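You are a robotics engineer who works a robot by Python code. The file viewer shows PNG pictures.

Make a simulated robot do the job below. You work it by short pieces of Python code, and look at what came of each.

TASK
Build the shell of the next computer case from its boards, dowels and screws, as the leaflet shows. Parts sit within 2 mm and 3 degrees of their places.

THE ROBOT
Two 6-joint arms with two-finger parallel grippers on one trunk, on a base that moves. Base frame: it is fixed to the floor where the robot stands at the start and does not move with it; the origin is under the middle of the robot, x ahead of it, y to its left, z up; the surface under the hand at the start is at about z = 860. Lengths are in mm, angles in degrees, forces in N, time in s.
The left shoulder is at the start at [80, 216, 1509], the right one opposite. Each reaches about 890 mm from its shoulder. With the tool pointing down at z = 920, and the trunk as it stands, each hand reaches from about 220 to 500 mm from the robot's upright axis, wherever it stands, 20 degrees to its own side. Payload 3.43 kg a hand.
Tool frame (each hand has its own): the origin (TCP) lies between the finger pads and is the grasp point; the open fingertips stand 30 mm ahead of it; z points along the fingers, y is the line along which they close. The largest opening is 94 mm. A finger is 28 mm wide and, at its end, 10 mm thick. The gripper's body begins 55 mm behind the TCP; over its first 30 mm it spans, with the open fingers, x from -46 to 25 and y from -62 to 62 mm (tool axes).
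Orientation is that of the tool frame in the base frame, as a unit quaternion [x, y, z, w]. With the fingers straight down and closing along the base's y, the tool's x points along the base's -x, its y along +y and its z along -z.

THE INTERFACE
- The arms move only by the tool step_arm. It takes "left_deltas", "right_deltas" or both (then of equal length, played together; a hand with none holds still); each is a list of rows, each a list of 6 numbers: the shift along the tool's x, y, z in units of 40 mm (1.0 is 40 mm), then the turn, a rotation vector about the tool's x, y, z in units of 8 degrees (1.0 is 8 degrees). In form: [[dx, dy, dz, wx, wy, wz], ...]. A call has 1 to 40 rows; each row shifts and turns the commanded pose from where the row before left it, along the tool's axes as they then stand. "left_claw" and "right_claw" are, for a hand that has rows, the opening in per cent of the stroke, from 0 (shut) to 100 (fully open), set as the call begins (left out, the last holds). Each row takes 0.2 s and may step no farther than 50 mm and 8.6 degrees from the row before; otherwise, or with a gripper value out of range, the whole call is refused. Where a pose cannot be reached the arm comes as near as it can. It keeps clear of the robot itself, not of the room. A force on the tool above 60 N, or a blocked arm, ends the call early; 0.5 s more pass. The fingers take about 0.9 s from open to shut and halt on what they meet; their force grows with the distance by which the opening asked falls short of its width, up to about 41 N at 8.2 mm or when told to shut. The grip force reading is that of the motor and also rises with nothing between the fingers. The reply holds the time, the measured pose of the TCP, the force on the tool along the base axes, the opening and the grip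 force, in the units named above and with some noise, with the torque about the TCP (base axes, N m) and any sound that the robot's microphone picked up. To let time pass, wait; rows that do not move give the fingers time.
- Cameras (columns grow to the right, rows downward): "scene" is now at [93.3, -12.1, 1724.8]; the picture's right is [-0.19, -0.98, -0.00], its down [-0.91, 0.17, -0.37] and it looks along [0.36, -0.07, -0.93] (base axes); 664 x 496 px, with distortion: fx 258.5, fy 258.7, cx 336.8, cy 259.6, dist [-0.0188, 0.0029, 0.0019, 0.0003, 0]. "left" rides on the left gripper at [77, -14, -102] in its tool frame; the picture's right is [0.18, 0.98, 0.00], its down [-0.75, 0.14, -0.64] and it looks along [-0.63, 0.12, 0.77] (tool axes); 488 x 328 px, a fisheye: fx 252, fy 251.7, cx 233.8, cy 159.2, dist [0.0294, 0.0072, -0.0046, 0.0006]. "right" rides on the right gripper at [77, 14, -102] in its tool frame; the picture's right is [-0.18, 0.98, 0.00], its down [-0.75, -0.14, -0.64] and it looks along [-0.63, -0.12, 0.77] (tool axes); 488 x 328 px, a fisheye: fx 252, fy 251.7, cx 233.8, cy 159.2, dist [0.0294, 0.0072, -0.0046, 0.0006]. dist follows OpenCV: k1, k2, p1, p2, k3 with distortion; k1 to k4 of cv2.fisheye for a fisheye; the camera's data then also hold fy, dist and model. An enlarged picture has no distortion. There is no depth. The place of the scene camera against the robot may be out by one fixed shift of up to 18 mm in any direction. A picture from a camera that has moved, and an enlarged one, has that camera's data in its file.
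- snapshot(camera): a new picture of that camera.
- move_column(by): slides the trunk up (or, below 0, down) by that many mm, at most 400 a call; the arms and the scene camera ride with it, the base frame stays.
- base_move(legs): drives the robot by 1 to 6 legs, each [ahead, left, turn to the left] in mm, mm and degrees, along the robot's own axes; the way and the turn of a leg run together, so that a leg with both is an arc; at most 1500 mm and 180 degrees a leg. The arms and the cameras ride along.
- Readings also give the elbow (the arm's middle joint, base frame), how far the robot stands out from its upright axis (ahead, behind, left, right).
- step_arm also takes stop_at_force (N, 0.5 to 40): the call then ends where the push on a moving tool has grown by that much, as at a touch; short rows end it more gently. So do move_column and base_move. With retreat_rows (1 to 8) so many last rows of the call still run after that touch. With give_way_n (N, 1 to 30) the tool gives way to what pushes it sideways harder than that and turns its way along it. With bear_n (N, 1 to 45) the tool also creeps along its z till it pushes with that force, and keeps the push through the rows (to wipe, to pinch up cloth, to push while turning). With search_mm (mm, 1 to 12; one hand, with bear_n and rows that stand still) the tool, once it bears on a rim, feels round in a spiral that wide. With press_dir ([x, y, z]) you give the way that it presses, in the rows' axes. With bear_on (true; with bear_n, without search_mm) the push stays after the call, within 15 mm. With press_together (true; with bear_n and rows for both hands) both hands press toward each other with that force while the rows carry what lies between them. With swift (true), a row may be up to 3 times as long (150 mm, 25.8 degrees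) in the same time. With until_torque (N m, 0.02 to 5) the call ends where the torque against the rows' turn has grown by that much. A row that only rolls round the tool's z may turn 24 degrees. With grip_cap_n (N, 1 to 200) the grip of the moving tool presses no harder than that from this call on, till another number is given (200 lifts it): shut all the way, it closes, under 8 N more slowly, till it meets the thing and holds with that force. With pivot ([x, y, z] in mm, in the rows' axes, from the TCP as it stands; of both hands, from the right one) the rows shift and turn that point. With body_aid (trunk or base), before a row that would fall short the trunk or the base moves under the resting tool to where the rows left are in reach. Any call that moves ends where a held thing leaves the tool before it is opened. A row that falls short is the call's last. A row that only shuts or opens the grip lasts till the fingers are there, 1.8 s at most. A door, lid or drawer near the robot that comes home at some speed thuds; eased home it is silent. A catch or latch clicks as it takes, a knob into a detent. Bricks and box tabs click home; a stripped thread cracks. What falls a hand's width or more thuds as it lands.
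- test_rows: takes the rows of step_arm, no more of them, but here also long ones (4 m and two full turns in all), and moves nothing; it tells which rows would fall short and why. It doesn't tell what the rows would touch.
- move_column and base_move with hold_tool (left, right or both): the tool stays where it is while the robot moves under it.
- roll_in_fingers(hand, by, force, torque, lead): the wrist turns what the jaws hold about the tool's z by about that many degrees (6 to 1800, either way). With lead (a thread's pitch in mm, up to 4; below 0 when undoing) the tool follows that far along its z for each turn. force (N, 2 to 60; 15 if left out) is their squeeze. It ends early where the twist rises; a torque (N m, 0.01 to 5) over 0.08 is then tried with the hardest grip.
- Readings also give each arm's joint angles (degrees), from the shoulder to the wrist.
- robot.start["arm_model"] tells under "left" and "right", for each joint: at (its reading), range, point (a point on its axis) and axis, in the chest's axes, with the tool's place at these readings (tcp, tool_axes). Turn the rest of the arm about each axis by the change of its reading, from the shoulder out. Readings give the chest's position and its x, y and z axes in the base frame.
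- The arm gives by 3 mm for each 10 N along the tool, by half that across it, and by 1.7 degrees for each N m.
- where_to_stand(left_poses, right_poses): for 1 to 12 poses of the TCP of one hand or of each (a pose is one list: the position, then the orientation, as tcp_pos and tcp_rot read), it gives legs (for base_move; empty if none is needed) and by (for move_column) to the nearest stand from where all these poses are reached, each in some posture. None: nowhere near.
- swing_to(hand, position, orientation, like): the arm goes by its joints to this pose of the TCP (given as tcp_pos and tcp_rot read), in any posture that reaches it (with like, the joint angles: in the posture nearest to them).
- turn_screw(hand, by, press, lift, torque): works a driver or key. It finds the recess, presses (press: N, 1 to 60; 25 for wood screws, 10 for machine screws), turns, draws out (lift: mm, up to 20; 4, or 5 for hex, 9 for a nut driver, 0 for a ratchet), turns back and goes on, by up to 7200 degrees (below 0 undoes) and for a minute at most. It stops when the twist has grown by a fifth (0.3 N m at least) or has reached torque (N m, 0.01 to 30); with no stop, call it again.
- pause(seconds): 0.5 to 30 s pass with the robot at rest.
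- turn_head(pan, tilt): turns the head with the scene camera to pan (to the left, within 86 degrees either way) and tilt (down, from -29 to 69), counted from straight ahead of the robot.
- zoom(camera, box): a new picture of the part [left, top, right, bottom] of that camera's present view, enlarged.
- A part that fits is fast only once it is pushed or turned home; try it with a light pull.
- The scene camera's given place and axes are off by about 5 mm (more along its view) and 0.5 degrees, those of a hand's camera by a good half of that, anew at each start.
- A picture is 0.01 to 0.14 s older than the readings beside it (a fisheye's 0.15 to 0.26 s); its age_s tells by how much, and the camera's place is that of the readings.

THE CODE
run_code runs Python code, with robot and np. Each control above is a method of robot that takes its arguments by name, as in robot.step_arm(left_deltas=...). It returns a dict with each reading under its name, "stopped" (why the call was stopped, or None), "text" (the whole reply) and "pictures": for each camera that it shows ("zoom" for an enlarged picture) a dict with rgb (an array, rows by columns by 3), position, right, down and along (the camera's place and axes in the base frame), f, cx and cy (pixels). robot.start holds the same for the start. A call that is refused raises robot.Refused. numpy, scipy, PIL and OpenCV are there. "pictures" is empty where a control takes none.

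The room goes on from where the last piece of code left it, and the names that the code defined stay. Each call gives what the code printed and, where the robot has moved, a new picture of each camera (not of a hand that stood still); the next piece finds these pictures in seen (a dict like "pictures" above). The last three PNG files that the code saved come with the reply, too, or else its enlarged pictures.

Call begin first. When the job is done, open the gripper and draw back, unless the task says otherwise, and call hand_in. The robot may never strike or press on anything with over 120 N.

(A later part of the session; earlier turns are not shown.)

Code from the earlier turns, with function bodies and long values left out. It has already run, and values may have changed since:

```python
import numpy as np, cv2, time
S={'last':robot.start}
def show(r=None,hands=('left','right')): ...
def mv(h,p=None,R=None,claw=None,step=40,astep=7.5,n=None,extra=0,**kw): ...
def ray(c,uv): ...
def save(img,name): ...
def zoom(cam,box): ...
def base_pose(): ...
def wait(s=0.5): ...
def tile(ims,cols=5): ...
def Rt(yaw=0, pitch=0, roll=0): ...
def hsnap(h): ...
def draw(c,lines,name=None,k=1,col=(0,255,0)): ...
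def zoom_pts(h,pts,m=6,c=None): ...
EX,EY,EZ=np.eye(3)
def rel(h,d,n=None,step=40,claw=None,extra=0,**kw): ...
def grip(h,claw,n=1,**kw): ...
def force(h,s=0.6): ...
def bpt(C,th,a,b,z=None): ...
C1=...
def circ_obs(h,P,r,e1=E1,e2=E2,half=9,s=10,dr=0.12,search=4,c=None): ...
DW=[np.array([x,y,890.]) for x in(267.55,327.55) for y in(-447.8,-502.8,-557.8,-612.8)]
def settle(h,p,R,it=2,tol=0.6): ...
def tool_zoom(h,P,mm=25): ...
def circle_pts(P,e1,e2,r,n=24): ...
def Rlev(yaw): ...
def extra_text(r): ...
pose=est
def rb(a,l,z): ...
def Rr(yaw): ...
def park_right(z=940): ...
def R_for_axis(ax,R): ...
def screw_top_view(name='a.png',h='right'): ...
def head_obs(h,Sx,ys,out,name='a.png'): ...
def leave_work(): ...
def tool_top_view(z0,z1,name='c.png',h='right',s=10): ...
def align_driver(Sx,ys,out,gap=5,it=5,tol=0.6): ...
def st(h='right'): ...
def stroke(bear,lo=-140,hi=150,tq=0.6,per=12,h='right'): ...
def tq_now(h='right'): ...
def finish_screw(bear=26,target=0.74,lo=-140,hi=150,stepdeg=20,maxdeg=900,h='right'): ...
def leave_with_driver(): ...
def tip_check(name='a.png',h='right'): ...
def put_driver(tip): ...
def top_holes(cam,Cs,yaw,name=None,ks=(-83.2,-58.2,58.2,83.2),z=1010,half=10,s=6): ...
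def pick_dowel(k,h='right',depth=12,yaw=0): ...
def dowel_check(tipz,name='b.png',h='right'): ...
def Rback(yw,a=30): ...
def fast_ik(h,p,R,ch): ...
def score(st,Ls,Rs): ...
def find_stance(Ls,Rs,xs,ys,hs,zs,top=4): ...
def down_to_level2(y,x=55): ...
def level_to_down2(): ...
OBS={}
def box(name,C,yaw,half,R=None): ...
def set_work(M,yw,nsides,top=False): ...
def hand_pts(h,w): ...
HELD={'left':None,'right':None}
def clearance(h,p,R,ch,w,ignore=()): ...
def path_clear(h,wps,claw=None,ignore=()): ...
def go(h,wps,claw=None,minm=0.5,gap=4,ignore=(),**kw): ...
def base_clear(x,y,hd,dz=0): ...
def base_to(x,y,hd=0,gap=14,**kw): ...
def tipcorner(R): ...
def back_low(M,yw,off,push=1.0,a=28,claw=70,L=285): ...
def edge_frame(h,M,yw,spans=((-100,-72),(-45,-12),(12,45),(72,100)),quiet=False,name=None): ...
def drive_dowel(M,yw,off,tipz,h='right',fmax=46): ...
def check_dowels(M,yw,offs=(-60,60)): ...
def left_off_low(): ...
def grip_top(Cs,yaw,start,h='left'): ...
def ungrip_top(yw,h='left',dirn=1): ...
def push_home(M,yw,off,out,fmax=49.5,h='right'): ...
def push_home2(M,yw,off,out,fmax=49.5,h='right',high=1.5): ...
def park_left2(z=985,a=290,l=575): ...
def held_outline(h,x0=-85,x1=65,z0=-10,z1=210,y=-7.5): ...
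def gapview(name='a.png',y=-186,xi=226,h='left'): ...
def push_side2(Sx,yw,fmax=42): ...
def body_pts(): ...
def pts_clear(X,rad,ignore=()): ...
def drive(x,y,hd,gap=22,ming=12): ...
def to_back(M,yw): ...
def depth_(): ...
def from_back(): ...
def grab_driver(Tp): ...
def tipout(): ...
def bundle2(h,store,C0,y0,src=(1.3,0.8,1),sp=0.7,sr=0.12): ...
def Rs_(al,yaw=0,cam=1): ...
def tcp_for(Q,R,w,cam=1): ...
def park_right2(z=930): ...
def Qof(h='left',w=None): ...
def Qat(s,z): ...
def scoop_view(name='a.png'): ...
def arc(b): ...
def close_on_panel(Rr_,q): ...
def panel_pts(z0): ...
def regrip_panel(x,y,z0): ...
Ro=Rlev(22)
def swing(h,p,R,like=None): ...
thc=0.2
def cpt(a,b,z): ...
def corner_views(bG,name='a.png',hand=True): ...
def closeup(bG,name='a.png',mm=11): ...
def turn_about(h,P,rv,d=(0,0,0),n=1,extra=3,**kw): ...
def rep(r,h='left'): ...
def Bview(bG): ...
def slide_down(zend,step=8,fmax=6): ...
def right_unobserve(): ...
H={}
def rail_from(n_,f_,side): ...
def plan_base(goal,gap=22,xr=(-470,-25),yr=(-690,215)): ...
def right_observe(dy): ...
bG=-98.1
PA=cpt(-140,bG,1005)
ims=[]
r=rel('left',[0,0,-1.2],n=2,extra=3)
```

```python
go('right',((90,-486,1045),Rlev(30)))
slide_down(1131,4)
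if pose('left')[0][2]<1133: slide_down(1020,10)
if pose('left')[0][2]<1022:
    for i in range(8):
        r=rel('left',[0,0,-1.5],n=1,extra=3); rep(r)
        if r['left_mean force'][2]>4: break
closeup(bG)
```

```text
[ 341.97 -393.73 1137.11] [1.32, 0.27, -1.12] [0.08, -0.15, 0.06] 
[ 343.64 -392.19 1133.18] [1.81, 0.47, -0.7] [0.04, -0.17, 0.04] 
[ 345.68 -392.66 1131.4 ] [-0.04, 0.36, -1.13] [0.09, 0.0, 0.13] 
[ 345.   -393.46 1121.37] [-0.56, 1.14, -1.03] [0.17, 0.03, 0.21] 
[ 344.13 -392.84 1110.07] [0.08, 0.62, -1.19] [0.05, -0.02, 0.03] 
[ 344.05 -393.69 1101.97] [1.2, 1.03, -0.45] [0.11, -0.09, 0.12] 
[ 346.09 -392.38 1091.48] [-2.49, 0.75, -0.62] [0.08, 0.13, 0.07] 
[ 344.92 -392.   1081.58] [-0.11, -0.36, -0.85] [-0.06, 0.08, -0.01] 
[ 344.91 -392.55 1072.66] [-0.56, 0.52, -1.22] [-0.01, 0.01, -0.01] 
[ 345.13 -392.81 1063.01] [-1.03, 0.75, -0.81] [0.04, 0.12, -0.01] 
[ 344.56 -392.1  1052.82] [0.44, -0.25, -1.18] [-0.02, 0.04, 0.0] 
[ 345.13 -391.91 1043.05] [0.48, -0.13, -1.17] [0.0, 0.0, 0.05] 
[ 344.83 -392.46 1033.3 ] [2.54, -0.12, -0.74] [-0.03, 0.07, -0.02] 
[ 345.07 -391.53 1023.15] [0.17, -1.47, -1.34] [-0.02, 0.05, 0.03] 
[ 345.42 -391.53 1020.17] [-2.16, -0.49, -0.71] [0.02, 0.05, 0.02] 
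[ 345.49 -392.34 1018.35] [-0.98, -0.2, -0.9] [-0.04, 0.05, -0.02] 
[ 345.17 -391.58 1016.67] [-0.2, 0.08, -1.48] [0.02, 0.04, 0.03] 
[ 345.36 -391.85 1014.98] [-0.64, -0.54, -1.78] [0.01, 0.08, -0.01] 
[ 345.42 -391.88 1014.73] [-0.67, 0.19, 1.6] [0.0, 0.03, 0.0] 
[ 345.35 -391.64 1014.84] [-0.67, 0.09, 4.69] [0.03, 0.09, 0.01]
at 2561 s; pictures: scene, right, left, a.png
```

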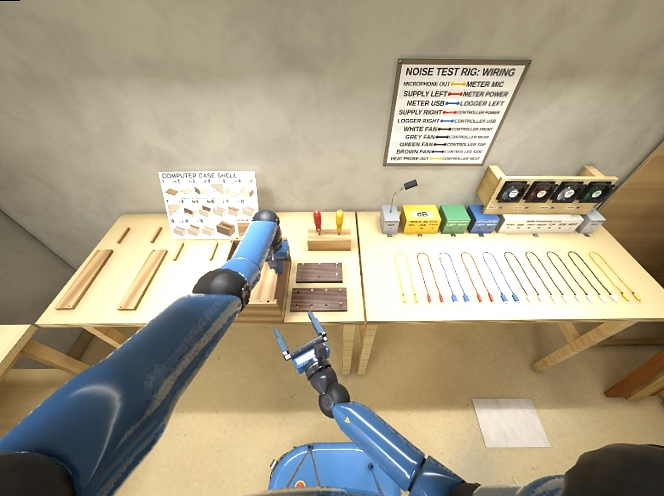

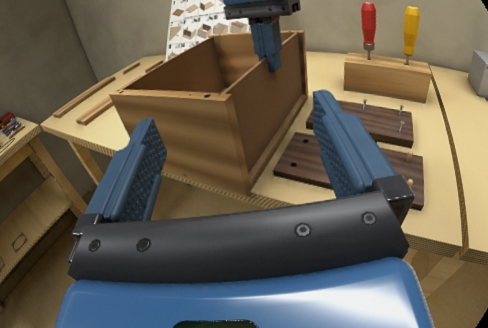

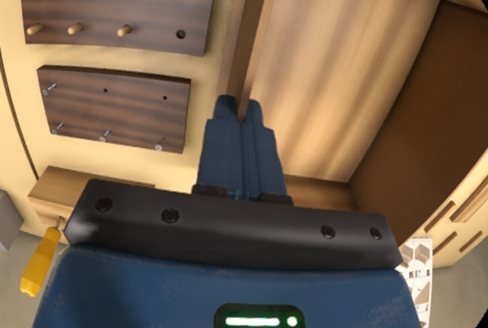

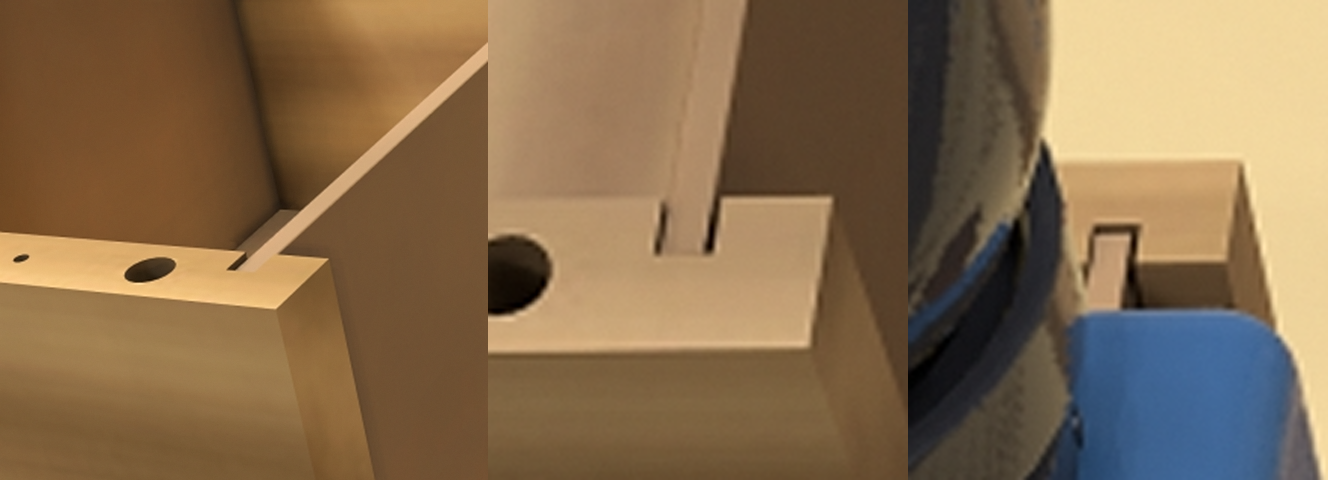

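```python
rel('left',[0,0,2],n=1,extra=1); grip('left',30,2); r=rel('left',[0,0,55],n=6,stop_at_force=4); assert not r['stopped']
HELD['left']=None; box('back',cpt(0,-98.1,942.5),thc,[141,2,67.5])
def right_unobserve(dy):
    D=np.array([0,dy,0.])
    go('right',[(D+(60,-330,1050),Ro),(D+(40,-400,1010),Rt(200,-40)),(D+(25,-470,985),Rt(175)),(rb(380,-200,985),Rr(90)),(rb(300,-420,960),Rr(0)),park_right2()])
right_unobserve(-196)
go('left',(rb(640,200,1070),Rt(0)),claw=100)
drive(-135,-266,0)
go('left',((540,30,1075),Rt(0,12))); wait(); c=hsnap('left'); save(c['rgb'],'a.png')
```

```text
grip left 28.0 0.1  
path [(-350.0, -582.0, 0.0), (-350.0, -582.0, 0.0), (-135, -266, 0)] 22
base [-135.8 -260.9    0.2] [-139.5, -261.6, 0.3]
at 2585 s; pictures: scene, right, left, a.png
```

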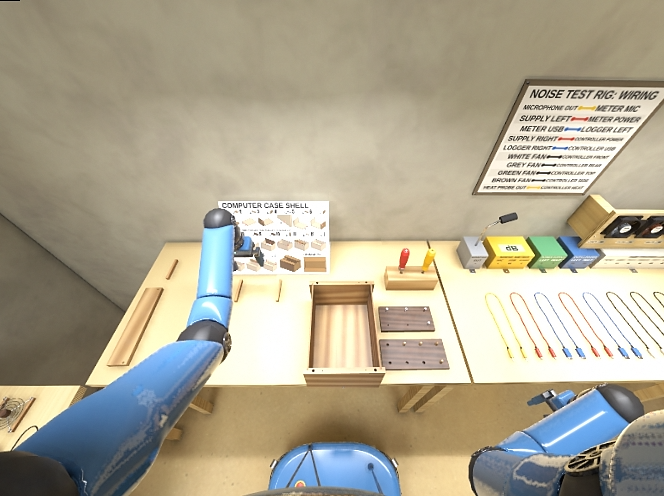

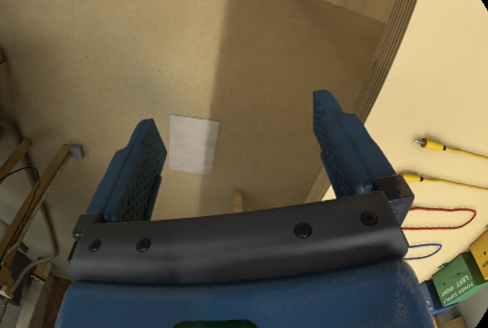

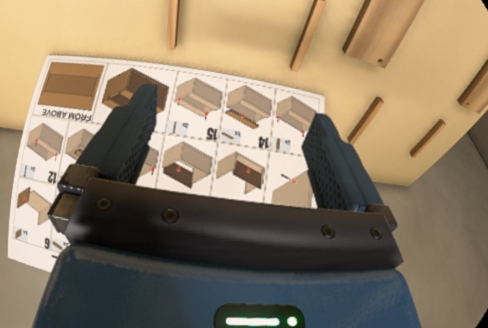

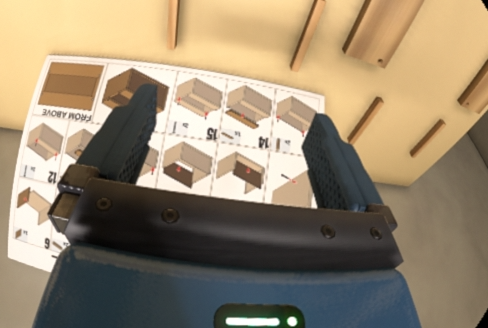

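```python
z1=zoom('left',[205,135,280,205])['rgb'][::-1,::-1]; z2=zoom('left',[150,132,225,202])['rgb'][::-1,::-1]
save(cv2.resize(np.hstack([z1,z2]),None,fx=1.4,fy=1.4,interpolation=cv2.INTER_CUBIC),'a.png')
```

```text
at 2585 s; pictures: a.png
```

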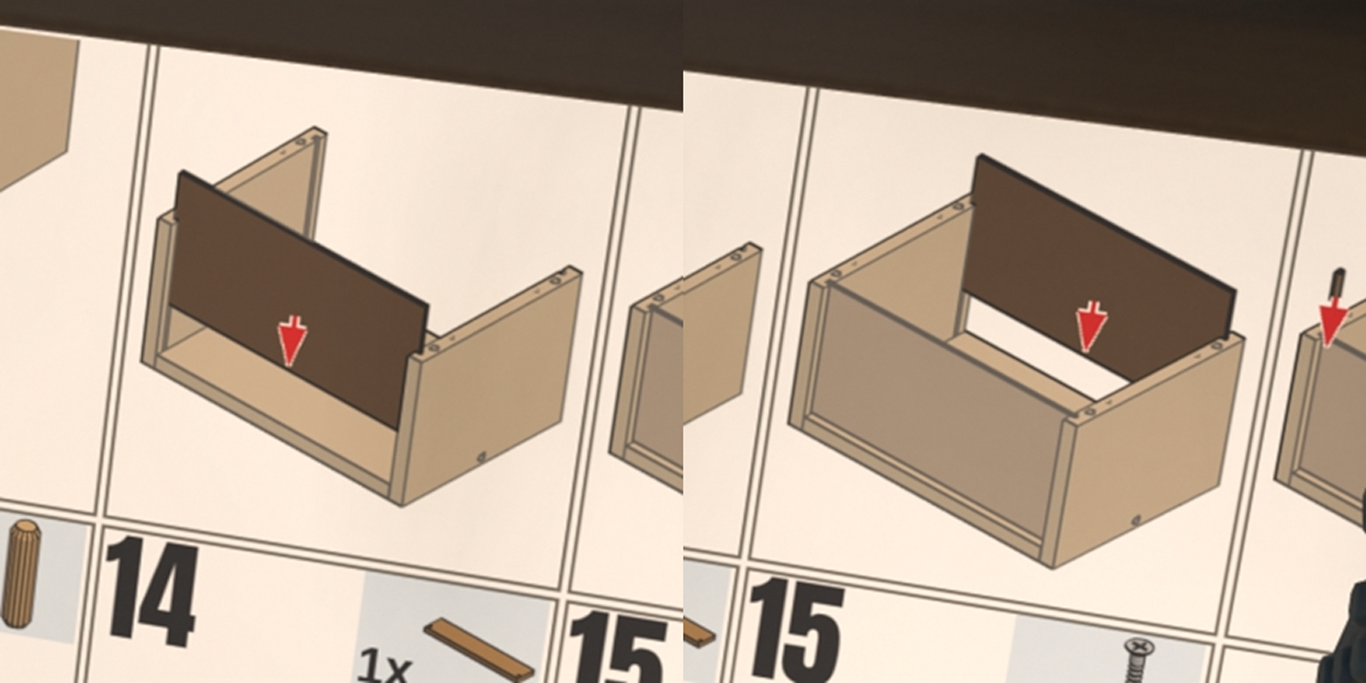

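```python
go('left',[((490,-100,1070),Rt(-40)),((488.3,-293.5,1055),Rt(-89.8))],claw=52)
grip_top(np.array([488.3,-293.5]),-89.8,np.array([488.3,-293.5,1055]))
p0,R0=pose('left')
for tgt in [(486,-270),(478,-210),(464,-140),(450,-70)]:
    r=mv('left',(tgt[0],tgt[1],p0[2]+0.5),Rt(-90),step=6,stop_at_force=18); print(r['left_tcp_pos'],r['left_wrist_force'],r['left_wrist_torque'])
    assert not r['stopped']
wait(); z=zoom_pts('scene',[[130,-220,860],[520,-220,1010],[130,80,1010],[520,80,860]],6); save(z['rgb'],'a.png')
```

```text
grip left 19.5 40.8  
[1.25 0.24 1.2 ] [0.01, 0.0, 0.01]
[485.9, -273.5, 999.7] [0.8, -6.0, 1.0] [0.17, 0.05, 0.81]
[478.0, -208.8, 1000.0] [0.6, -5.2, -1.4] [-0.18, -0.04, 0.67]
[466.5, -137.3, 999.7] [2.1, -4.8, -2.0] [0.15, 0.04, 0.64]
[451.8, -69.1, 998.9] [1.9, -2.6, -4.5] [-0.19, 0.0, 0.65]
at 2609 s; pictures: scene, left, a.png
```

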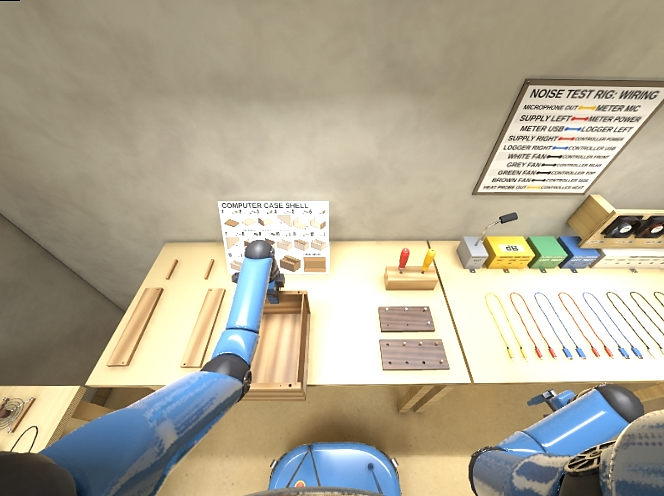

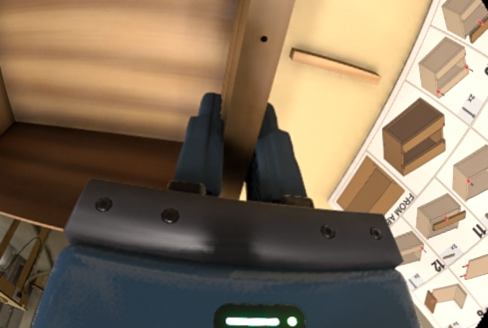

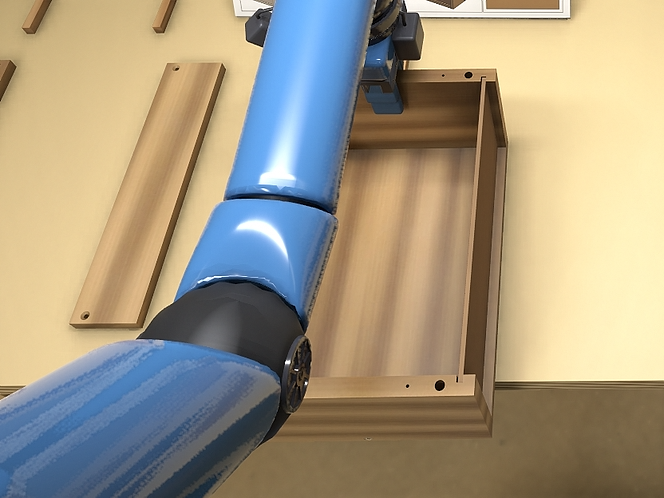

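```python
for k in('bottom','far','near','front','back'): OBS.pop(k,None)
z0=p0[2]
def side_pose(C,th): return bpt([C[0],C[1],0],th,142.4,0,z0),Rt(th-90)
for th_ in range(0,91,10):
    C_=(300,-72); pp,RR=side_pose(C_,th_)
    r=mv('left',pp,RR,step=6,astep=2.5,stop_at_force=18); print(th_,r['left_tcp_pos'],r['left_wrist_force'],r['left_wrist_torque'],extra_text(r))
    assert not r['stopped']
wait(); z=zoom_pts('scene',[[130,-260,860],[520,-260,1010],[130,150,1010],[520,150,860]],6); save(z['rgb'],'a.png')
```

```text
0 [441.9, -69.5, 1001.0] [2.0, -1.2, -3.9] [0.04, -0.03, 0.11] 
10 [441.0, -47.3, 999.5] [-1.4, 1.2, -6.5] [-0.04, -0.04, -0.56] 
20 [432.0, -23.5, 1000.3] [-1.9, 2.1, -5.2] [-0.27, -0.03, -0.72] 
30 [423.5, -3.2, 1000.1] [1.1, 1.3, -5.5] [0.18, 0.05, -0.52] 
40 [406.4, 20.7, 1000.2] [-2.1, 0.4, -7.2] [-0.02, -0.12, -0.63] 
50 [393.2, 36.4, 1002.7] [-2.5, 1.1, -7.3] [-0.2, -0.14, -0.68] 
60 [371.0, 51.9, 1001.7] [-0.9, 0.5, -5.6] [-0.01, 0.1, -0.7] 
70 [347.6, 59.5, 1000.6] [0.4, 0.6, -1.7] [0.0, -0.03, -0.81] 
80 [323.7, 67.9, 1001.5] [-1.4, -0.7, 2.5] [0.05, 0.05, -1.26] 
90 [297.9, 69.6, 1000.2] [-4.1, -0.5, -2.5] [0.04, -0.16, -1.04]
at 2623 s; pictures: scene, left, a.png
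```

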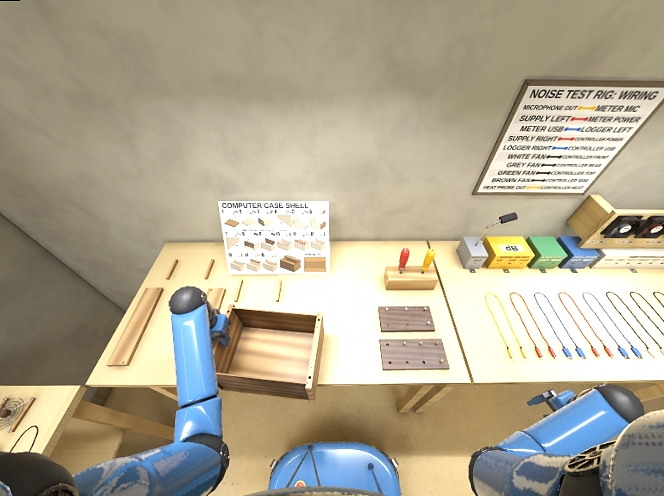

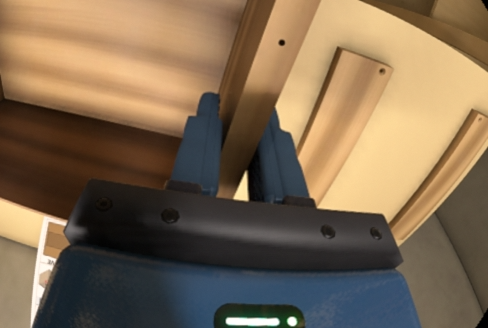

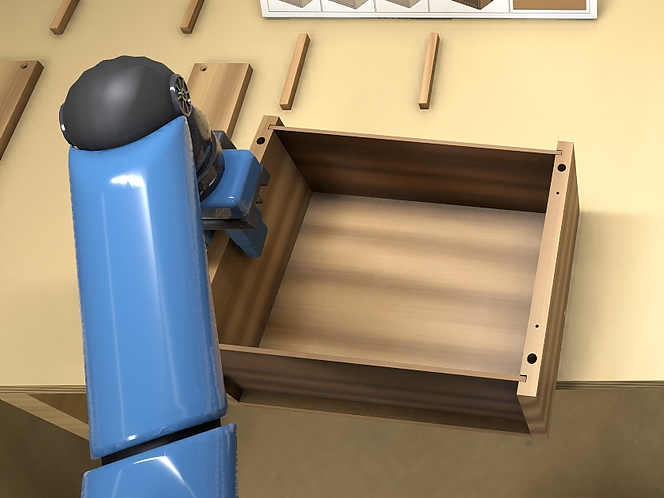

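```python
print(S['last']['left_width'])
Cn,yn=top_holes('scene',(262,-212),-7.5,'a.png',half=14)
p,R=pose('left'); r=mv('left',p,Rt(yn+1),n=4); grip('left',0,1); wait(); print(S['last']['left_width'],S['last']['left_mean force'],S['last']['left_wrist_torque'])
for tgt,yw_ in [((312,85),-3),((328,98),0),((342,110),2),((350,119),3)]:
    r=mv('left',(tgt[0],tgt[1],z0+2.5),Rt(yw_),step=5,astep=1.5,stop_at_force=18); print(r['left_tcp_pos'],r['left_wrist_force'],r['left_wrist_torque'],r['left_width'])
    assert not r['stopped']
wait(); z=zoom_pts('scene',[[130,-260,860],[520,-260,1010],[130,150,1010],[520,150,860]],6); save(z['rgb'],'b.png')
```

```text
20.9
top [ 269.74 -211.16 1010.  ] -6.02 scale 0.9998 4
  grip left 19.5 41.7  
19.5 [-0.85, 0.24, -1.92] [0.01, 0.0, -0.68]
[309.5, 83.7, 1001.5] [-3.6, -4.0, -3.2] [0.04, 0.25, -0.56] 19.1
[331.7, 100.8, 999.4] [-1.5, -0.7, -8.1] [0.01, 0.17, -0.58] 19.1
[340.1, 111.2, 1006.3] [-2.4, -2.2, -9.7] [0.28, 0.03, -0.47] 19.1
[350.2, 118.6, 1003.4] [-2.0, -1.4, -9.8] [0.22, 0.29, -0.64] 19.2
at 2630 s; pictures: scene, left, a.png, b.png
```

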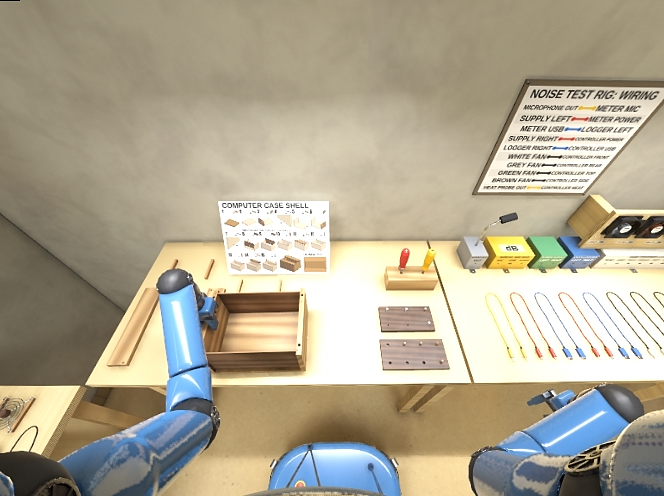

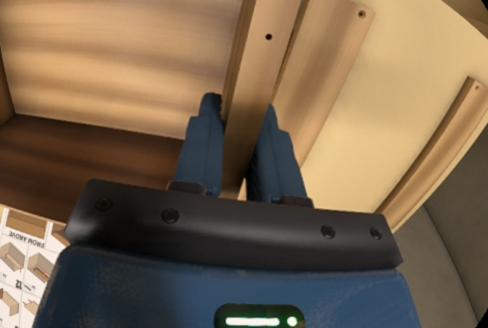

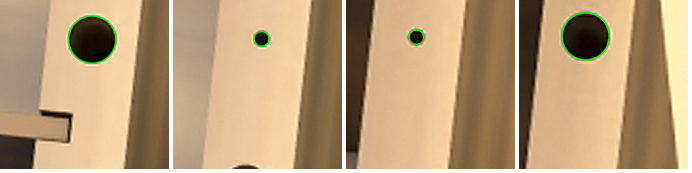

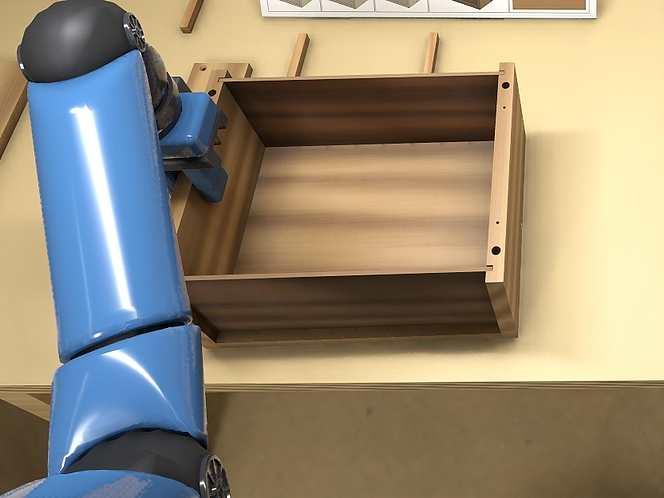

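```python
r=mv('left',(350,106,z0+1.5),Rt(1),step=4,astep=1,stop_at_force=18)
r=mv('left',(350,106,z0-0.5),Rt(0.5),n=3); wait(); print(pose('left')[0],S['last']['left_mean force'],S['last']['left_wrist_torque'])
for i in range(3):
    F=force('left')
    if F[2]>-1.5: break
    rel('left',[0,0,F[2]*0.25],n=2)
print(F)
grip('left',52,2); r=rel('left',[0,0,20],n=4,stop_at_force=4); r=rel('left',[40,0,32],n=5,stop_at_force=4); assert not r['stopped']
go('left',[((400,240,1040),Rt(10,10)),park_left2()],ignore=())
C1,y1=top_holes('scene',(350,106),0.5,'a.png'); C2_,y2=top_holes('scene',(352,-179),0.5,'b.png')
```

```text
[ 351.17  106.52 1001.69] [2.93, 1.78, -5.85] [-0.01, -0.01, 0.85]
[ 2.85  1.87 -1.01]
  grip left 49.3 0.0  
top [ 350.87  109.63 1010.  ] 2.22 scale 0.9999 4
Traceback (most recent call last):
  File "code241", line 10, in <module>
    C1,y1=top_holes('scene',(350,106),0.5,'a.png'); C2_,y2=top_holes('scene',(352,-179),0.5,'b.png')
                                                           ~~~~~~~~~^^^^^^^^^^^^^^^^^^^^^^^^^^^^^^^^
  File "code105", line 13, in top_holes
    A=np.array([[1,a_] for a_,P in out]); sol=np.linalg.lstsq(A,np.array([P for a_,P in out]),rcond=None)[0]
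                                              ~~~~~~~~~~~~~~~^^^^^^^^^^^^^^^^^^^^^^^^^^^^^^^^^^^^^^^^^^^^
numpy.linalg.LinAlgError: 1-dimensional array given. Array must be two-dimensional
at 2645 s; pictures: scene, left, a.png
```

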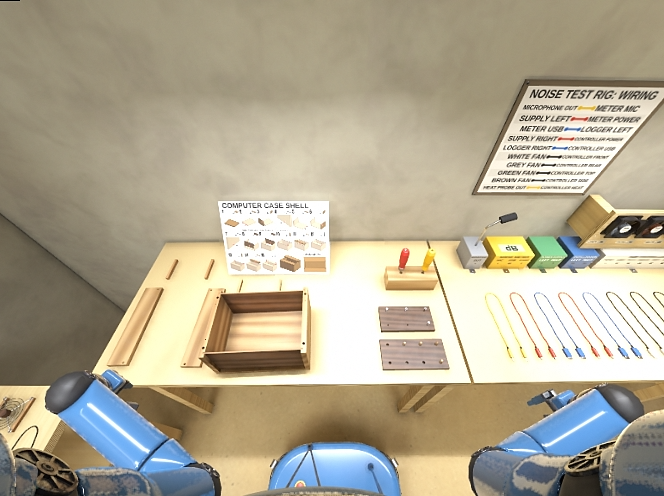

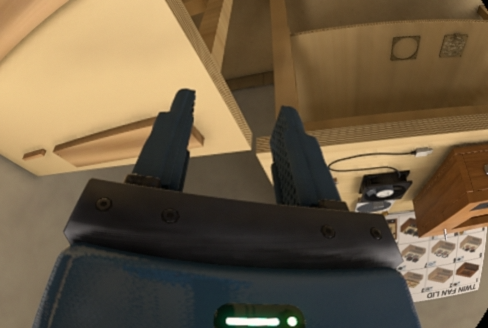

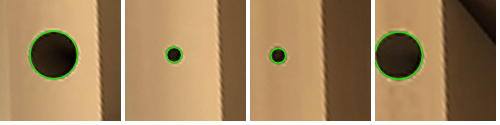

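```python
C2_,y2=top_holes('scene',(361.8,-175.2),2.2,None)
Cc=(C1+C2_)/2*[1,1,0]; d=C1-C2_; thc=np.degrees(np.arctan2(d[1],d[0]))-90; print(Cc,thc,np.linalg.norm(d))
def kp(u,v,z): return bpt(Cc,thc,u,v,z)
box('case',kp(0,0,935),thc,[110,150,75])
def park_left3(): return (rb(325,300,945),Rr(0))
go('left',[(rb(300,500,965),Rr(30))]); drive(-185,-330,0); go('left',park_left3())
go('right',[(rb(330,-450,945),Rr(-30)),((280,-560,960),Rt(0))])
print(DW)
tipz=pick_dowel(5); print(tipz); dowel_check(tipz)
```

```text
top [ 362.75 -175.87 1010.  ] 2.45 scale 0.9985 4
[356.81 -33.12   0.  ] 2.3825355798882413 285.747447802999
path [(-136.0, -262.0, 0.0), (-136.0, -262.0, 0.0), (-185, -330, 0)] 22
base [-185.8 -330.3    0.2] [-187.5, -323.5, 0.2]
[array([ 267.55, -447.8 ,  890.  ]), array([ 267.55, -502.8 ,  890.  ]), array([ 267.55, -557.8 ,  890.  ]), array([ 267.55, -612.8 ,  890.  ]), array([ 327.55, -447.8 ,  890.  ]), array([ 327.55, -502.8 ,  890.  ]), array([ 327.55, -557.8 ,  890.  ]), array([ 327.55, -612.8 ,  890.  ])]
  offset [ -0.05  -0.12 -15.52] 2.82 0.053
  grip right 6.1 40.9  
  F [ 0.13 -0.09 -0.01]
t 2663.3 stopped: None
  right [328.6, -503.3, 963.1] x [-1.0, 0.002, 0.002] z [-0.002, 0.0, -1.0] F [0.6, -0.4, -0.5] T [-0.02, -0.04, 0.0] w 6.1 g 40.5
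45.52275346893089
at 2663 s; pictures: scene, right, left, b.png
```

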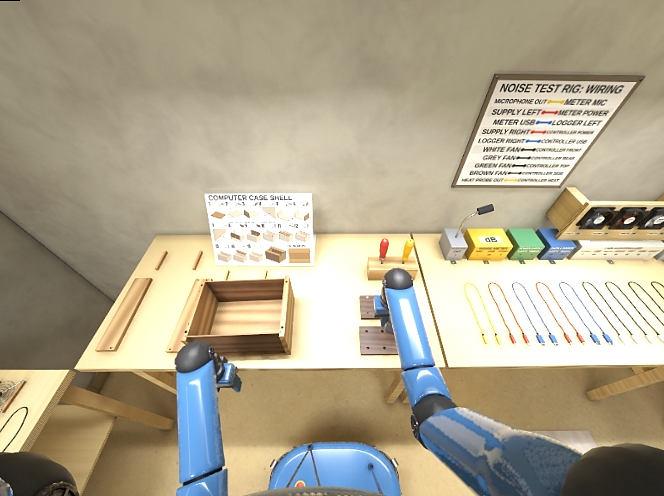

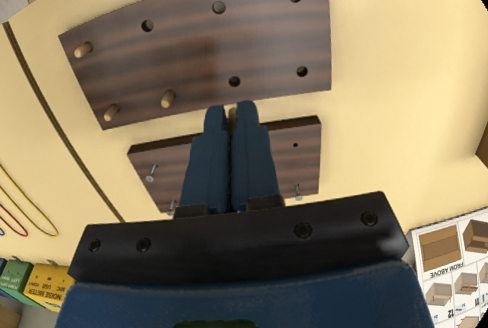

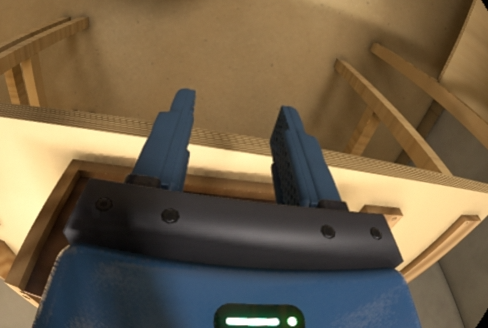

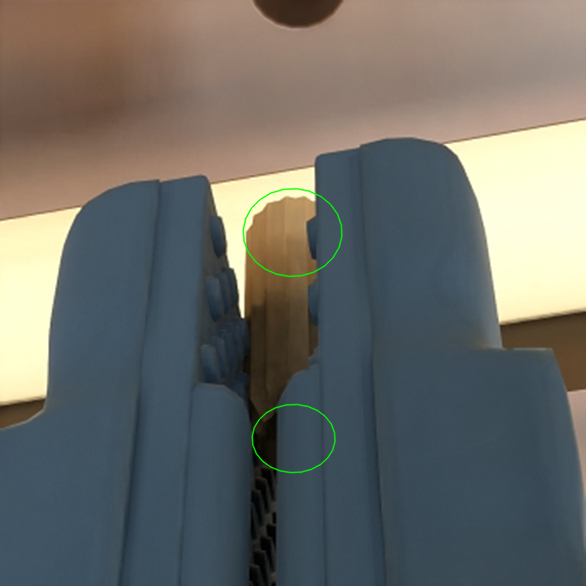

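```python
def carry_to(H,ahead=612,left=-150,z=1090,R=None,ymax=160):
    R=R or Rt(90); by=min(H[1]-left,ymax); left=H[1]-by; ah=80+np.sqrt((ahead-80)**2-(left+216)**2)
    p=pose('right')[0]
    go('right',[(rb(ah-30,-190,max(p[2],1020)),Rt(45)),(rb(ah,left,z),R)])
    drive(H[0]-ah,by,0)
def hole_obs(H,r=3.95,h='right',c=None,name=None,search=4):
    o=circ_obs(h,H,r,half=r+search+1.5,s=10,dr=0.08,search=search,c=c)
    if name: save(o['im'],name)
    return o
def centre_over(H,tip,gap,R,tol=0.35,it=5,r=3.95,name='a.png'):
    H=np.array(H,float); mv('right',H+[0,0,gap]-R.apply(tip),R,step=10); 
    for i in range(it):
        wait(); o=hole_obs(H,r,name=name); assert o['sc']>0.05,o['sc']; H=o['P']; p,R0=pose('right'); e=H+[0,0,gap]-(p+R0.apply(tip)); print('  hole',H,round(o['r'],2),'err',e,'tilt',np.degrees(R0.apply(EZ)[:2]).round(2))
        if np.hypot(e[0],e[1])<tol: break
        if i<it-1: rel('right',e*[0.85,0.85,0.5])
    return H,e
HELD['right']=np.array([[0,0,tipz]])
H=kp(-83.2,142.7,1010); carry_to(H)
H,e=centre_over(H,[0,0,tipz],22,Rt(90))
```

```text
Traceback (most recent call last):
  File "code243", line 18, in <module>
    H=kp(-83.2,142.7,1010); carry_to(H)
                            ~~~~~~~~^^^
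  File "code243", line 5, in carry_to
    drive(H[0]-ah,by,0)
    ~~~~~^^^^^^^^^^^^^^
  File "code169", line 45, in drive
    seq,g=plan_base((x,y,hd),gap); assert g>=ming,g
                                          ^^^^^^^
AssertionError: 11.199488668521212
at 2667 s; pictures: scene, right
```

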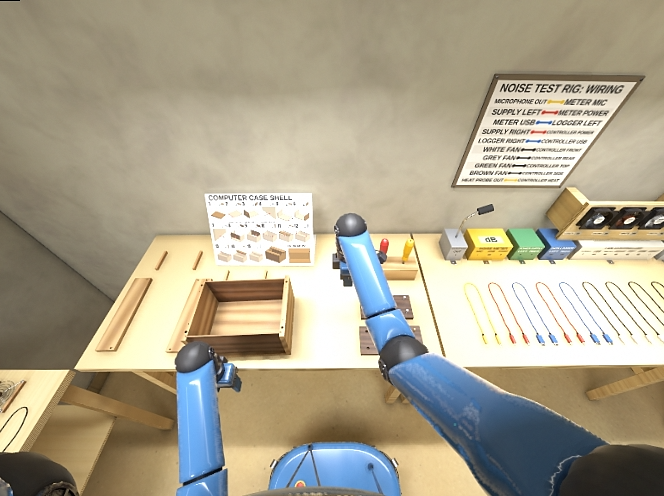

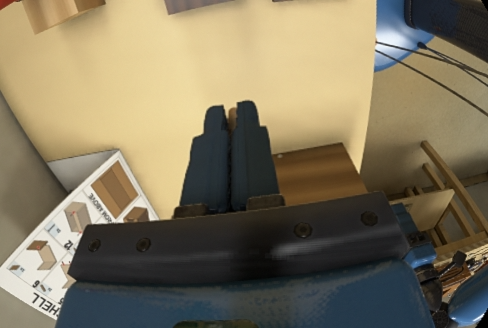

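```python
def park_left3(): return (rb(335,255,945),Rr(0))
go('left',park_left3())
p=pose('right')[0]; b=base_pose(); drive(H[0]-(p[0]-b[0]),H[1]-(p[1]-b[1]),0)
H,e=centre_over(H,[0,0,tipz],22,Rt(90))
```

```text
path [(-185.0, -331.0, 0.0), (-185.0, -331.0, 0.0), (-320.0, 154.0, 0.0)] 22
base [-320.4  167.4    0. ] [-318.3, 165.4, 0.0]
Traceback (most recent call last):
  File "code244", line 4, in <module>
    H,e=centre_over(H,[0,0,tipz],22,Rt(90))
        ~~~~~~~~~~~^^^^^^^^^^^^^^^^^^^^^^^^
  File "code243", line 13, in centre_over
    wait(); o=hole_obs(H,r,name=name); assert o['sc']>0.05,o['sc']; H=o['P']; p,R0=pose('right'); e=H+[0,0,gap]-(p+R0.apply(tip)); print('  hole',H,round(o['r'],2),'err',e,'tilt',np.degrees(R0.apply(EZ)[:2]).round(2))
                                              ^^^^^^^^^^^^
AssertionError: 0.041964612901210785
at 2673 s; pictures: scene, right, left, a.png
```

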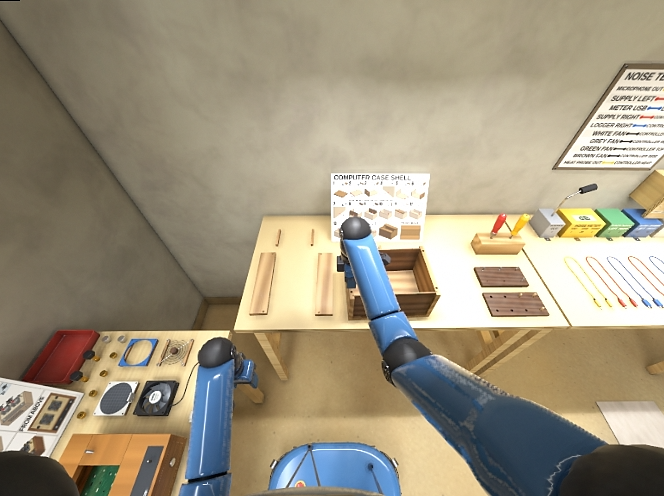

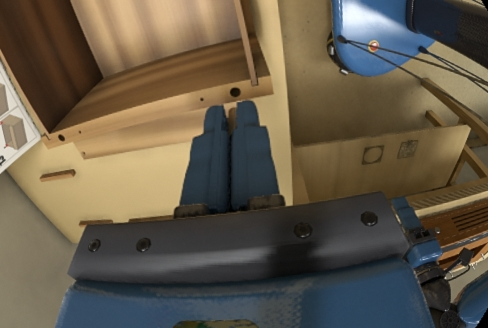

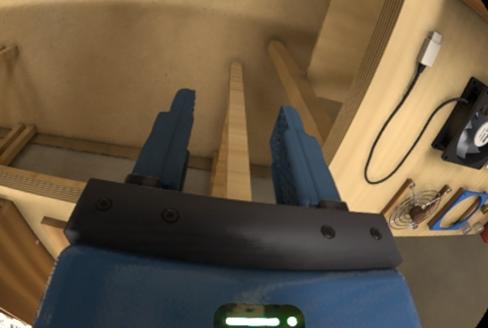

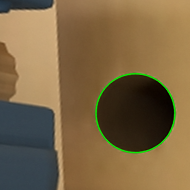

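```python
wait(); show(hands=['right']); c=hsnap('right'); ims=[]
for u,r_ in((-83.2,3.95),(-58.2,1.27),(58.2,1.27),(83.2,3.95)):
    o=hole_obs(kp(u,139,1010),r_,c=c,search=7); print(u,o['P'],round(o['r'],2),round(o['sc'],3),o['P']-kp(u,142.7,1010)); ims.append(o['im'])
save(tile(ims),'a.png')
C2b,y2b=top_holes('scene',C2_,2.4,None)
```

```text
t 2674.0 stopped: None
  right [266.9, 105.5, 1075.7] x [0.003, -1.0, -0.001] z [0.004, 0.001, -1.0] F [-0.4, 0.2, 0.3] T [-0.01, 0.04, 0.0] w 6.1 g 40.8
-83.2 [ 266.03  102.03 1010.  ] 3.95 0.079 [-1.72 -3.97  0.  ]
-58.2 [ 290.97  103.11 1010.  ] 1.29 0.079 [-1.75 -3.93  0.  ]
58.2 [ 406.76  108.13 1010.  ] 1.28 0.08 [-2.27 -3.75  0.  ]
83.2 [ 431.7   109.21 1010.  ] 3.94 0.079 [-2.3  -3.71  0.  ]
top [ 362.14 -177.43 1010.  ] 2.59 scale 0.9953 4
at 2674 s; pictures: scene, a.png
```

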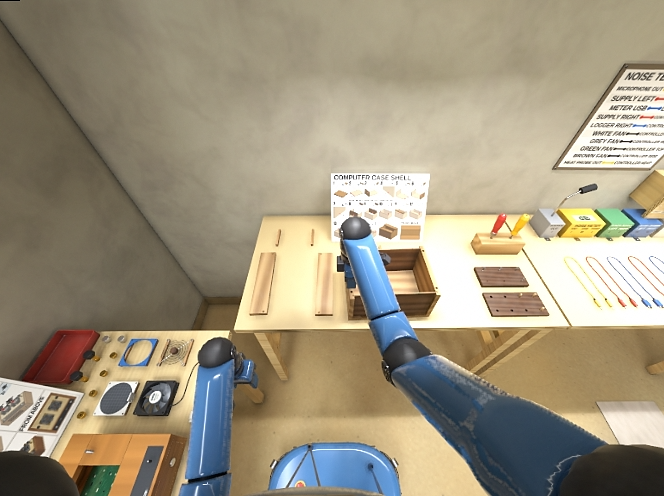

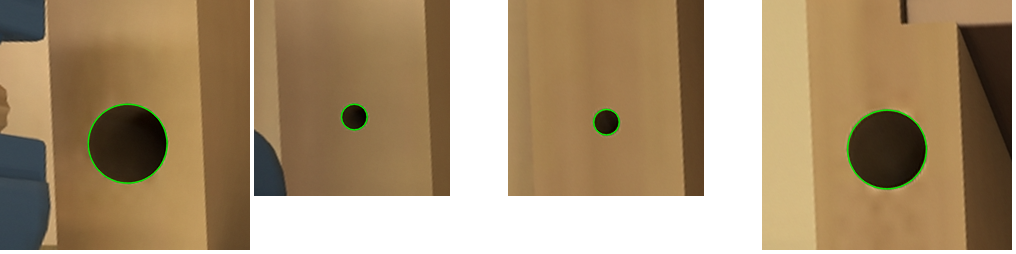

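```python
thc=2.48; Cc=bpt([348.9,105.6,0],thc,0,-142.5); box('case',kp(0,0,935),thc,[110,150,75])
H=kp(-83.2,142.5,1010); tip=np.array([0,0,tipz])
H,e=centre_over(H,tip,22,Rt(90))
def pilot_err(H,du,tip,gap,name=None):
    Pp=H+bpt([0,0,0],thc,du,0); o=hole_obs(Pp,1.27,search=3,name=name); assert o['sc']>0.05
    H2=o['P']-bpt([0,0,0],thc,du,0); p,R0=pose('right'); return H2+[0,0,gap]-(p+R0.apply(tip)),H2
print(pilot_err(H,25,tip,22)[0])
rel('right',[0,0,-18+e[2]],n=4); wait()
for i in range(4):
    e,H2=pilot_err(H,25,tip,4); print(e)
    if np.hypot(e[0],e[1])<0.45: break
    rel('right',e*[0.85,0.85,0]); wait()
zz=tool_zoom('right',[0,0,48],16); draw(zz,[circle_pts([0,0,tipz-1.3],EX,EY,4),circle_pts([0,0,tipz+4],EX,EY,4)],'b.png',1.2);
```

```text
hole [ 266.5   102.83 1010.  ] 3.98 err [ 0.11  0.83 -1.41] tilt [-0.17 -0.05]
  hole [ 266.62  103.31 1010.  ] 3.96 err [-0.1  -0.64 -0.33] tilt [-0.15 -0.02]
  hole [ 266.71  103.22 1010.  ] 3.98 err [ 0.5   0.7  -0.57] tilt [-0.2  -0.01]
  hole [ 266.83  102.91 1010.  ] 3.96 err [-0.03 -0.71 -0.29] tilt [-0.15 -0.05]
  hole [ 266.68  103.76 1010.  ] 3.98 err [-0.22  0.71 -0.77] tilt [-0.17 -0.04]
[-0.04  0.71 -0.77]
[-0.97  0.38 -0.14]
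[-0.06  0.41  0.08]
at 2682 s; pictures: scene, right, a.png, b.png
```

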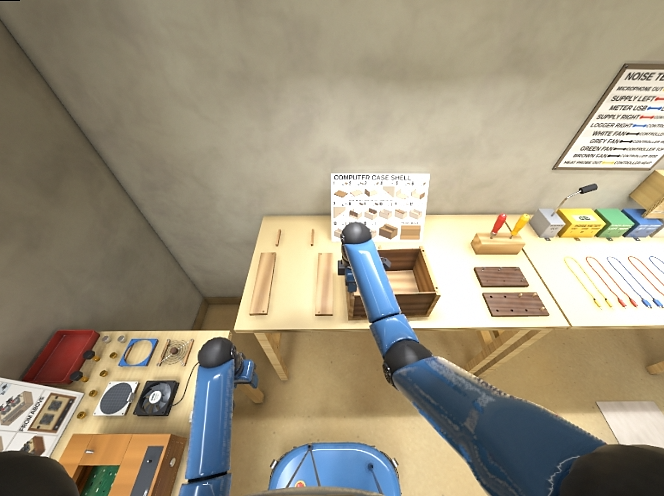

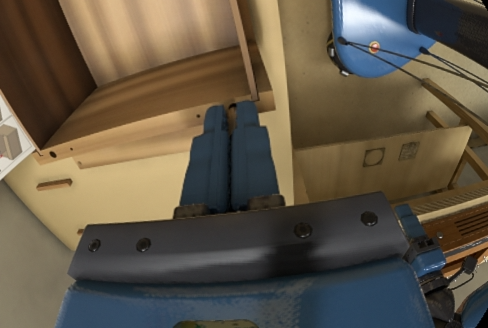

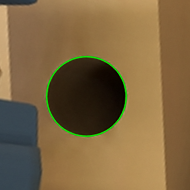

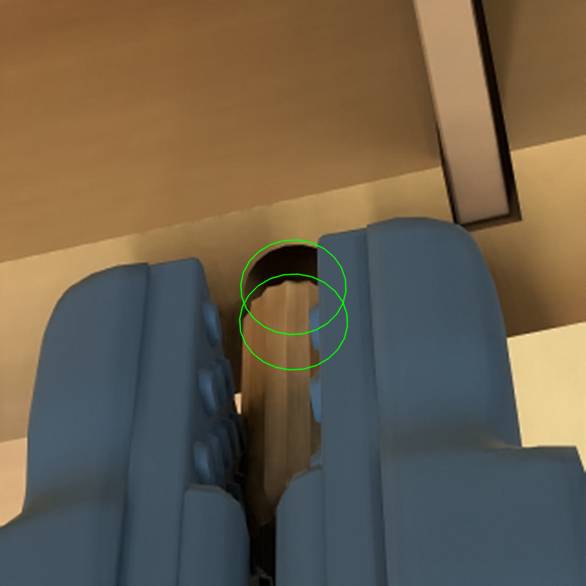

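```python
def start_dowel(tipz,fmax=14):
    F=np.zeros(3)
    for i in range(9):
        lat=np.clip(0.12*F[:2],-0.6,0.6)*(np.abs(F[:2])>1.5)
        r=rel('right',[lat[0],lat[1],-3.0],n=2,extra=1); F=np.array(r['right_wrist_force']); p=np.array(r['right_tcp_pos']); dep=1010-(p[2]-tipz); print('  depth %.1f'%dep,F)
        assert not r['stopped']
        if F[2]>fmax: break
    wait(); dep=1010-(pose('right')[0][2]-tipz); F=np.array(S['last']['right_mean force']); print('  depth %.1f'%dep,F)
    rel('right',[0.1*F[0],0.1*F[1],F[2]*0.28],n=2); return dep
dep=start_dowel(tipz); assert dep>3.5
HELD['right']=None; grip('right',30,2); r=rel('right',[0,0,32],n=5); wait()
def top_dowel_out(H,guess,name='a.png',h='right'):
    o=circ_obs(h,H+[0,0,guess],2.85,half=8,s=16,search=4); d=ray(o['c'],o['uv'])[0]; A=np.array([d,-EZ]).T; s_=np.linalg.lstsq(A,H-o['c']['position'],rcond=None)[0]
    res=np.linalg.norm(A@s_-(H-o['c']['position'])); print('  stands out %.2f'%s_[1],'off %.2f'%res,'r',round(o['r'],2),'sc',round(o['sc'],3))
    if name: save(o['im'],name)
    return s_[1]
e,H2=pilot_err(H,25,tip,4); out=top_dowel_out(H2,30-dep)
```

```text
depth -0.7 [-0.1 -0.4  0. ]
  depth 1.9 [0.1 0.1 0.7]
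  depth 4.5 [ 1.6 -0.9  4.1]
  depth 4.3 [-0.6  0.7  7.4]
  depth 6.3 [-0.1  1.8  9.4]
  depth 7.1 [ 1.3 -0.2 13. ]
  depth 8.4 [ 0.5 -1.7 16.3]
  depth 8.7 [ 0.79 -1.19 15.73]
  grip right 28.1 0.2  
  stands out 21.58 off 0.04 r 2.85 sc 0.03
at 2692 s; pictures: scene, right, a.png
```

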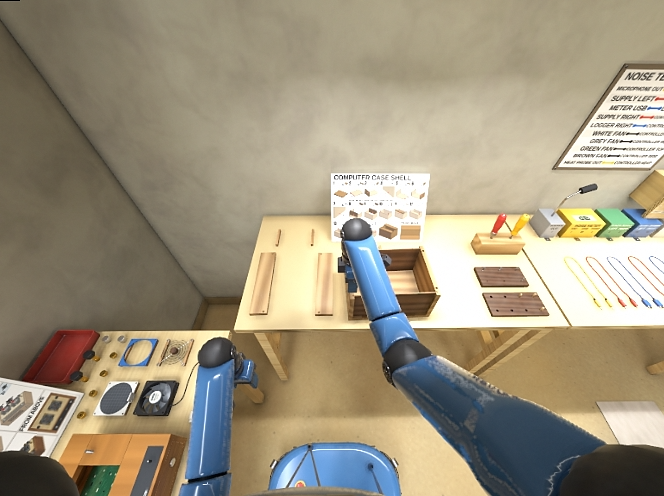

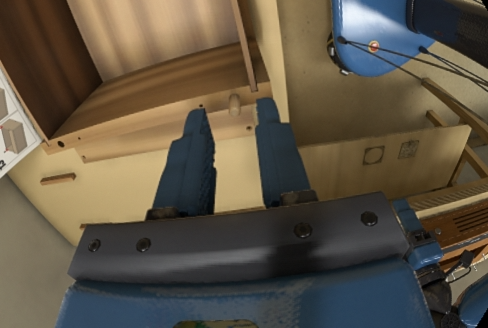

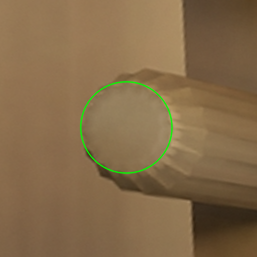

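```python
def press_top(H,out,R,fmax=50,h='right'):
    assert pose(h)[0][2]-30>1010+out+6
    grip(h,0,2); assert S['last'][h+'_width']<1
    T=H+[0,0,out+30+4]; settle(h,T,R,3,0.8); F=np.zeros(3); last=None
    for i in range(30):
        p=pose(h)[0]; e=(H-p)[:2]; lat=np.clip(0.1*F[:2]*(np.abs(F[:2])>1.5)+0.15*e*(np.abs(e)>1),-1.2,1.2)
        dz=4 if F[2]<fmax-12 else (2.5 if F[2]<fmax-4.5 else 1.2)
        r=rel(h,[lat[0],lat[1],-dz],n=2,extra=3); F=np.array(r.get(h+'_mean force',r[h+'_wrist_force'])); p=pose(h)[0]
        print('  out %.1f'%(p[2]-30-H[2]),F,(p-H)[:2])
        if r['stopped'] or F[2]>fmax-1 or np.abs((p-H)[:2]).max()>4.5: break
    rel(h,[0,0,20],n=8); p=pose(h)[0]; mv(h,H+[0,0,62],R,n=3); grip(h,40,1); wait()
press_top(H2,out,Rt(90))
e,H3=pilot_err(H2,25,tip,4); print(H3-H2); out=top_dowel_out(H3,8.5)
```

```text
grip right 0.1 30.5  
  out 21.4 [0.24 0.38 1.66] [-0.81 -0.53]
  out 21.3 [-0.2  -0.85  8.43] [-0.62 -0.71]
  out 21.2 [-1.11 -1.8  16.29] [-0.87 -0.99]
  out 19.6 [-1.6  -1.78 19.81] [-0.47 -0.42]
  out 17.9 [-2.09 -2.37 23.18] [-1.05 -0.85]
  out 16.0 [-3.07 -2.92 28.4 ] [-0.75 -0.63]
  out 14.3 [-3.12 -2.97 32.6 ] [-0.96 -0.25]
  out 12.3 [-3.36 -1.78 36.47] [-0.9  -0.17]
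  out 11.0 [-2.41 -2.13 39.8 ] [-1.   -0.73]
  out 9.5 [-0.86 -2.59 42.72] [-1.23 -0.23]
  out 8.0 [-3.32 -1.72 46.17] [-1.2  -0.04]
  out 8.0 [-3.48 -0.72 45.95] [-1.13 -0.03]
  out 7.5 [-1.44 -1.15 47.59] [-0.77 -0.2 ]
  out 7.2 [-1.68 -1.48 50.6 ] [-0.77 -0.16]
  grip right 38.2 0.1  
Traceback (most recent call last):
  File "code248", line 13, in <module>
    e,H3=pilot_err(H2,25,tip,4); print(H3-H2); out=top_dowel_out(H3,8.5)
         ~~~~~~~~~^^^^^^^^^^^^^
  File "code246", line 5, in pilot_err
    Pp=H+bpt([0,0,0],thc,du,0); o=hole_obs(Pp,1.27,search=3,name=name); assert o['sc']>0.05
                                                                               ^^^^^^^^^^^^
AssertionError
at 2716 s; pictures: scene, right, 6365_zoom.png
```

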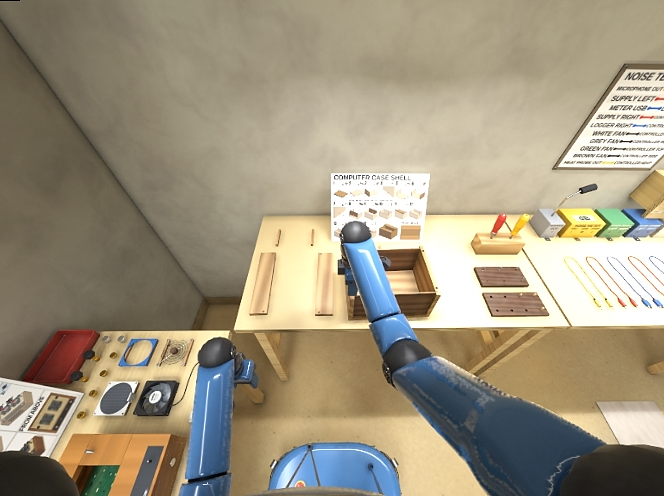

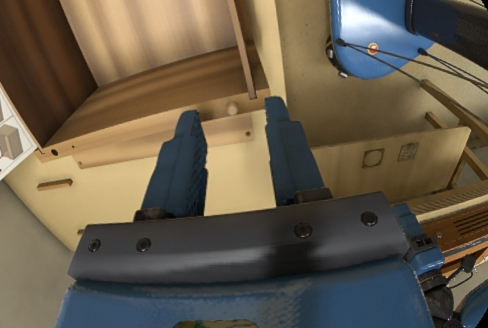

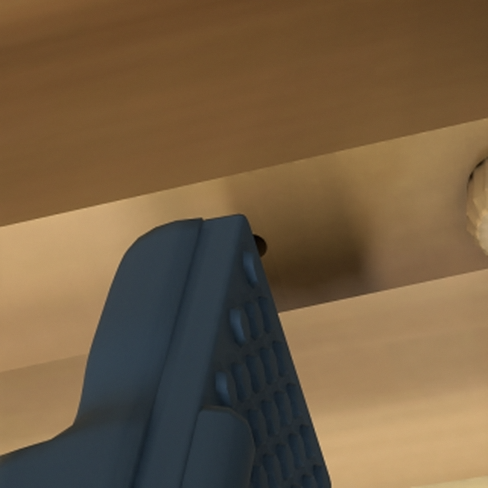

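```python
grip('right',75,1); wait()
e,H3=pilot_err(H2,25,tip,4); print(H3-H2); out=top_dowel_out(H3,8.5)
```

```text
grip right 69.9 0.1  
[-0.3   0.16  0.  ]
  stands out 7.53 off 0.07 r 2.98 sc 0.048
at 2718 s; pictures: scene, right, a.png
```

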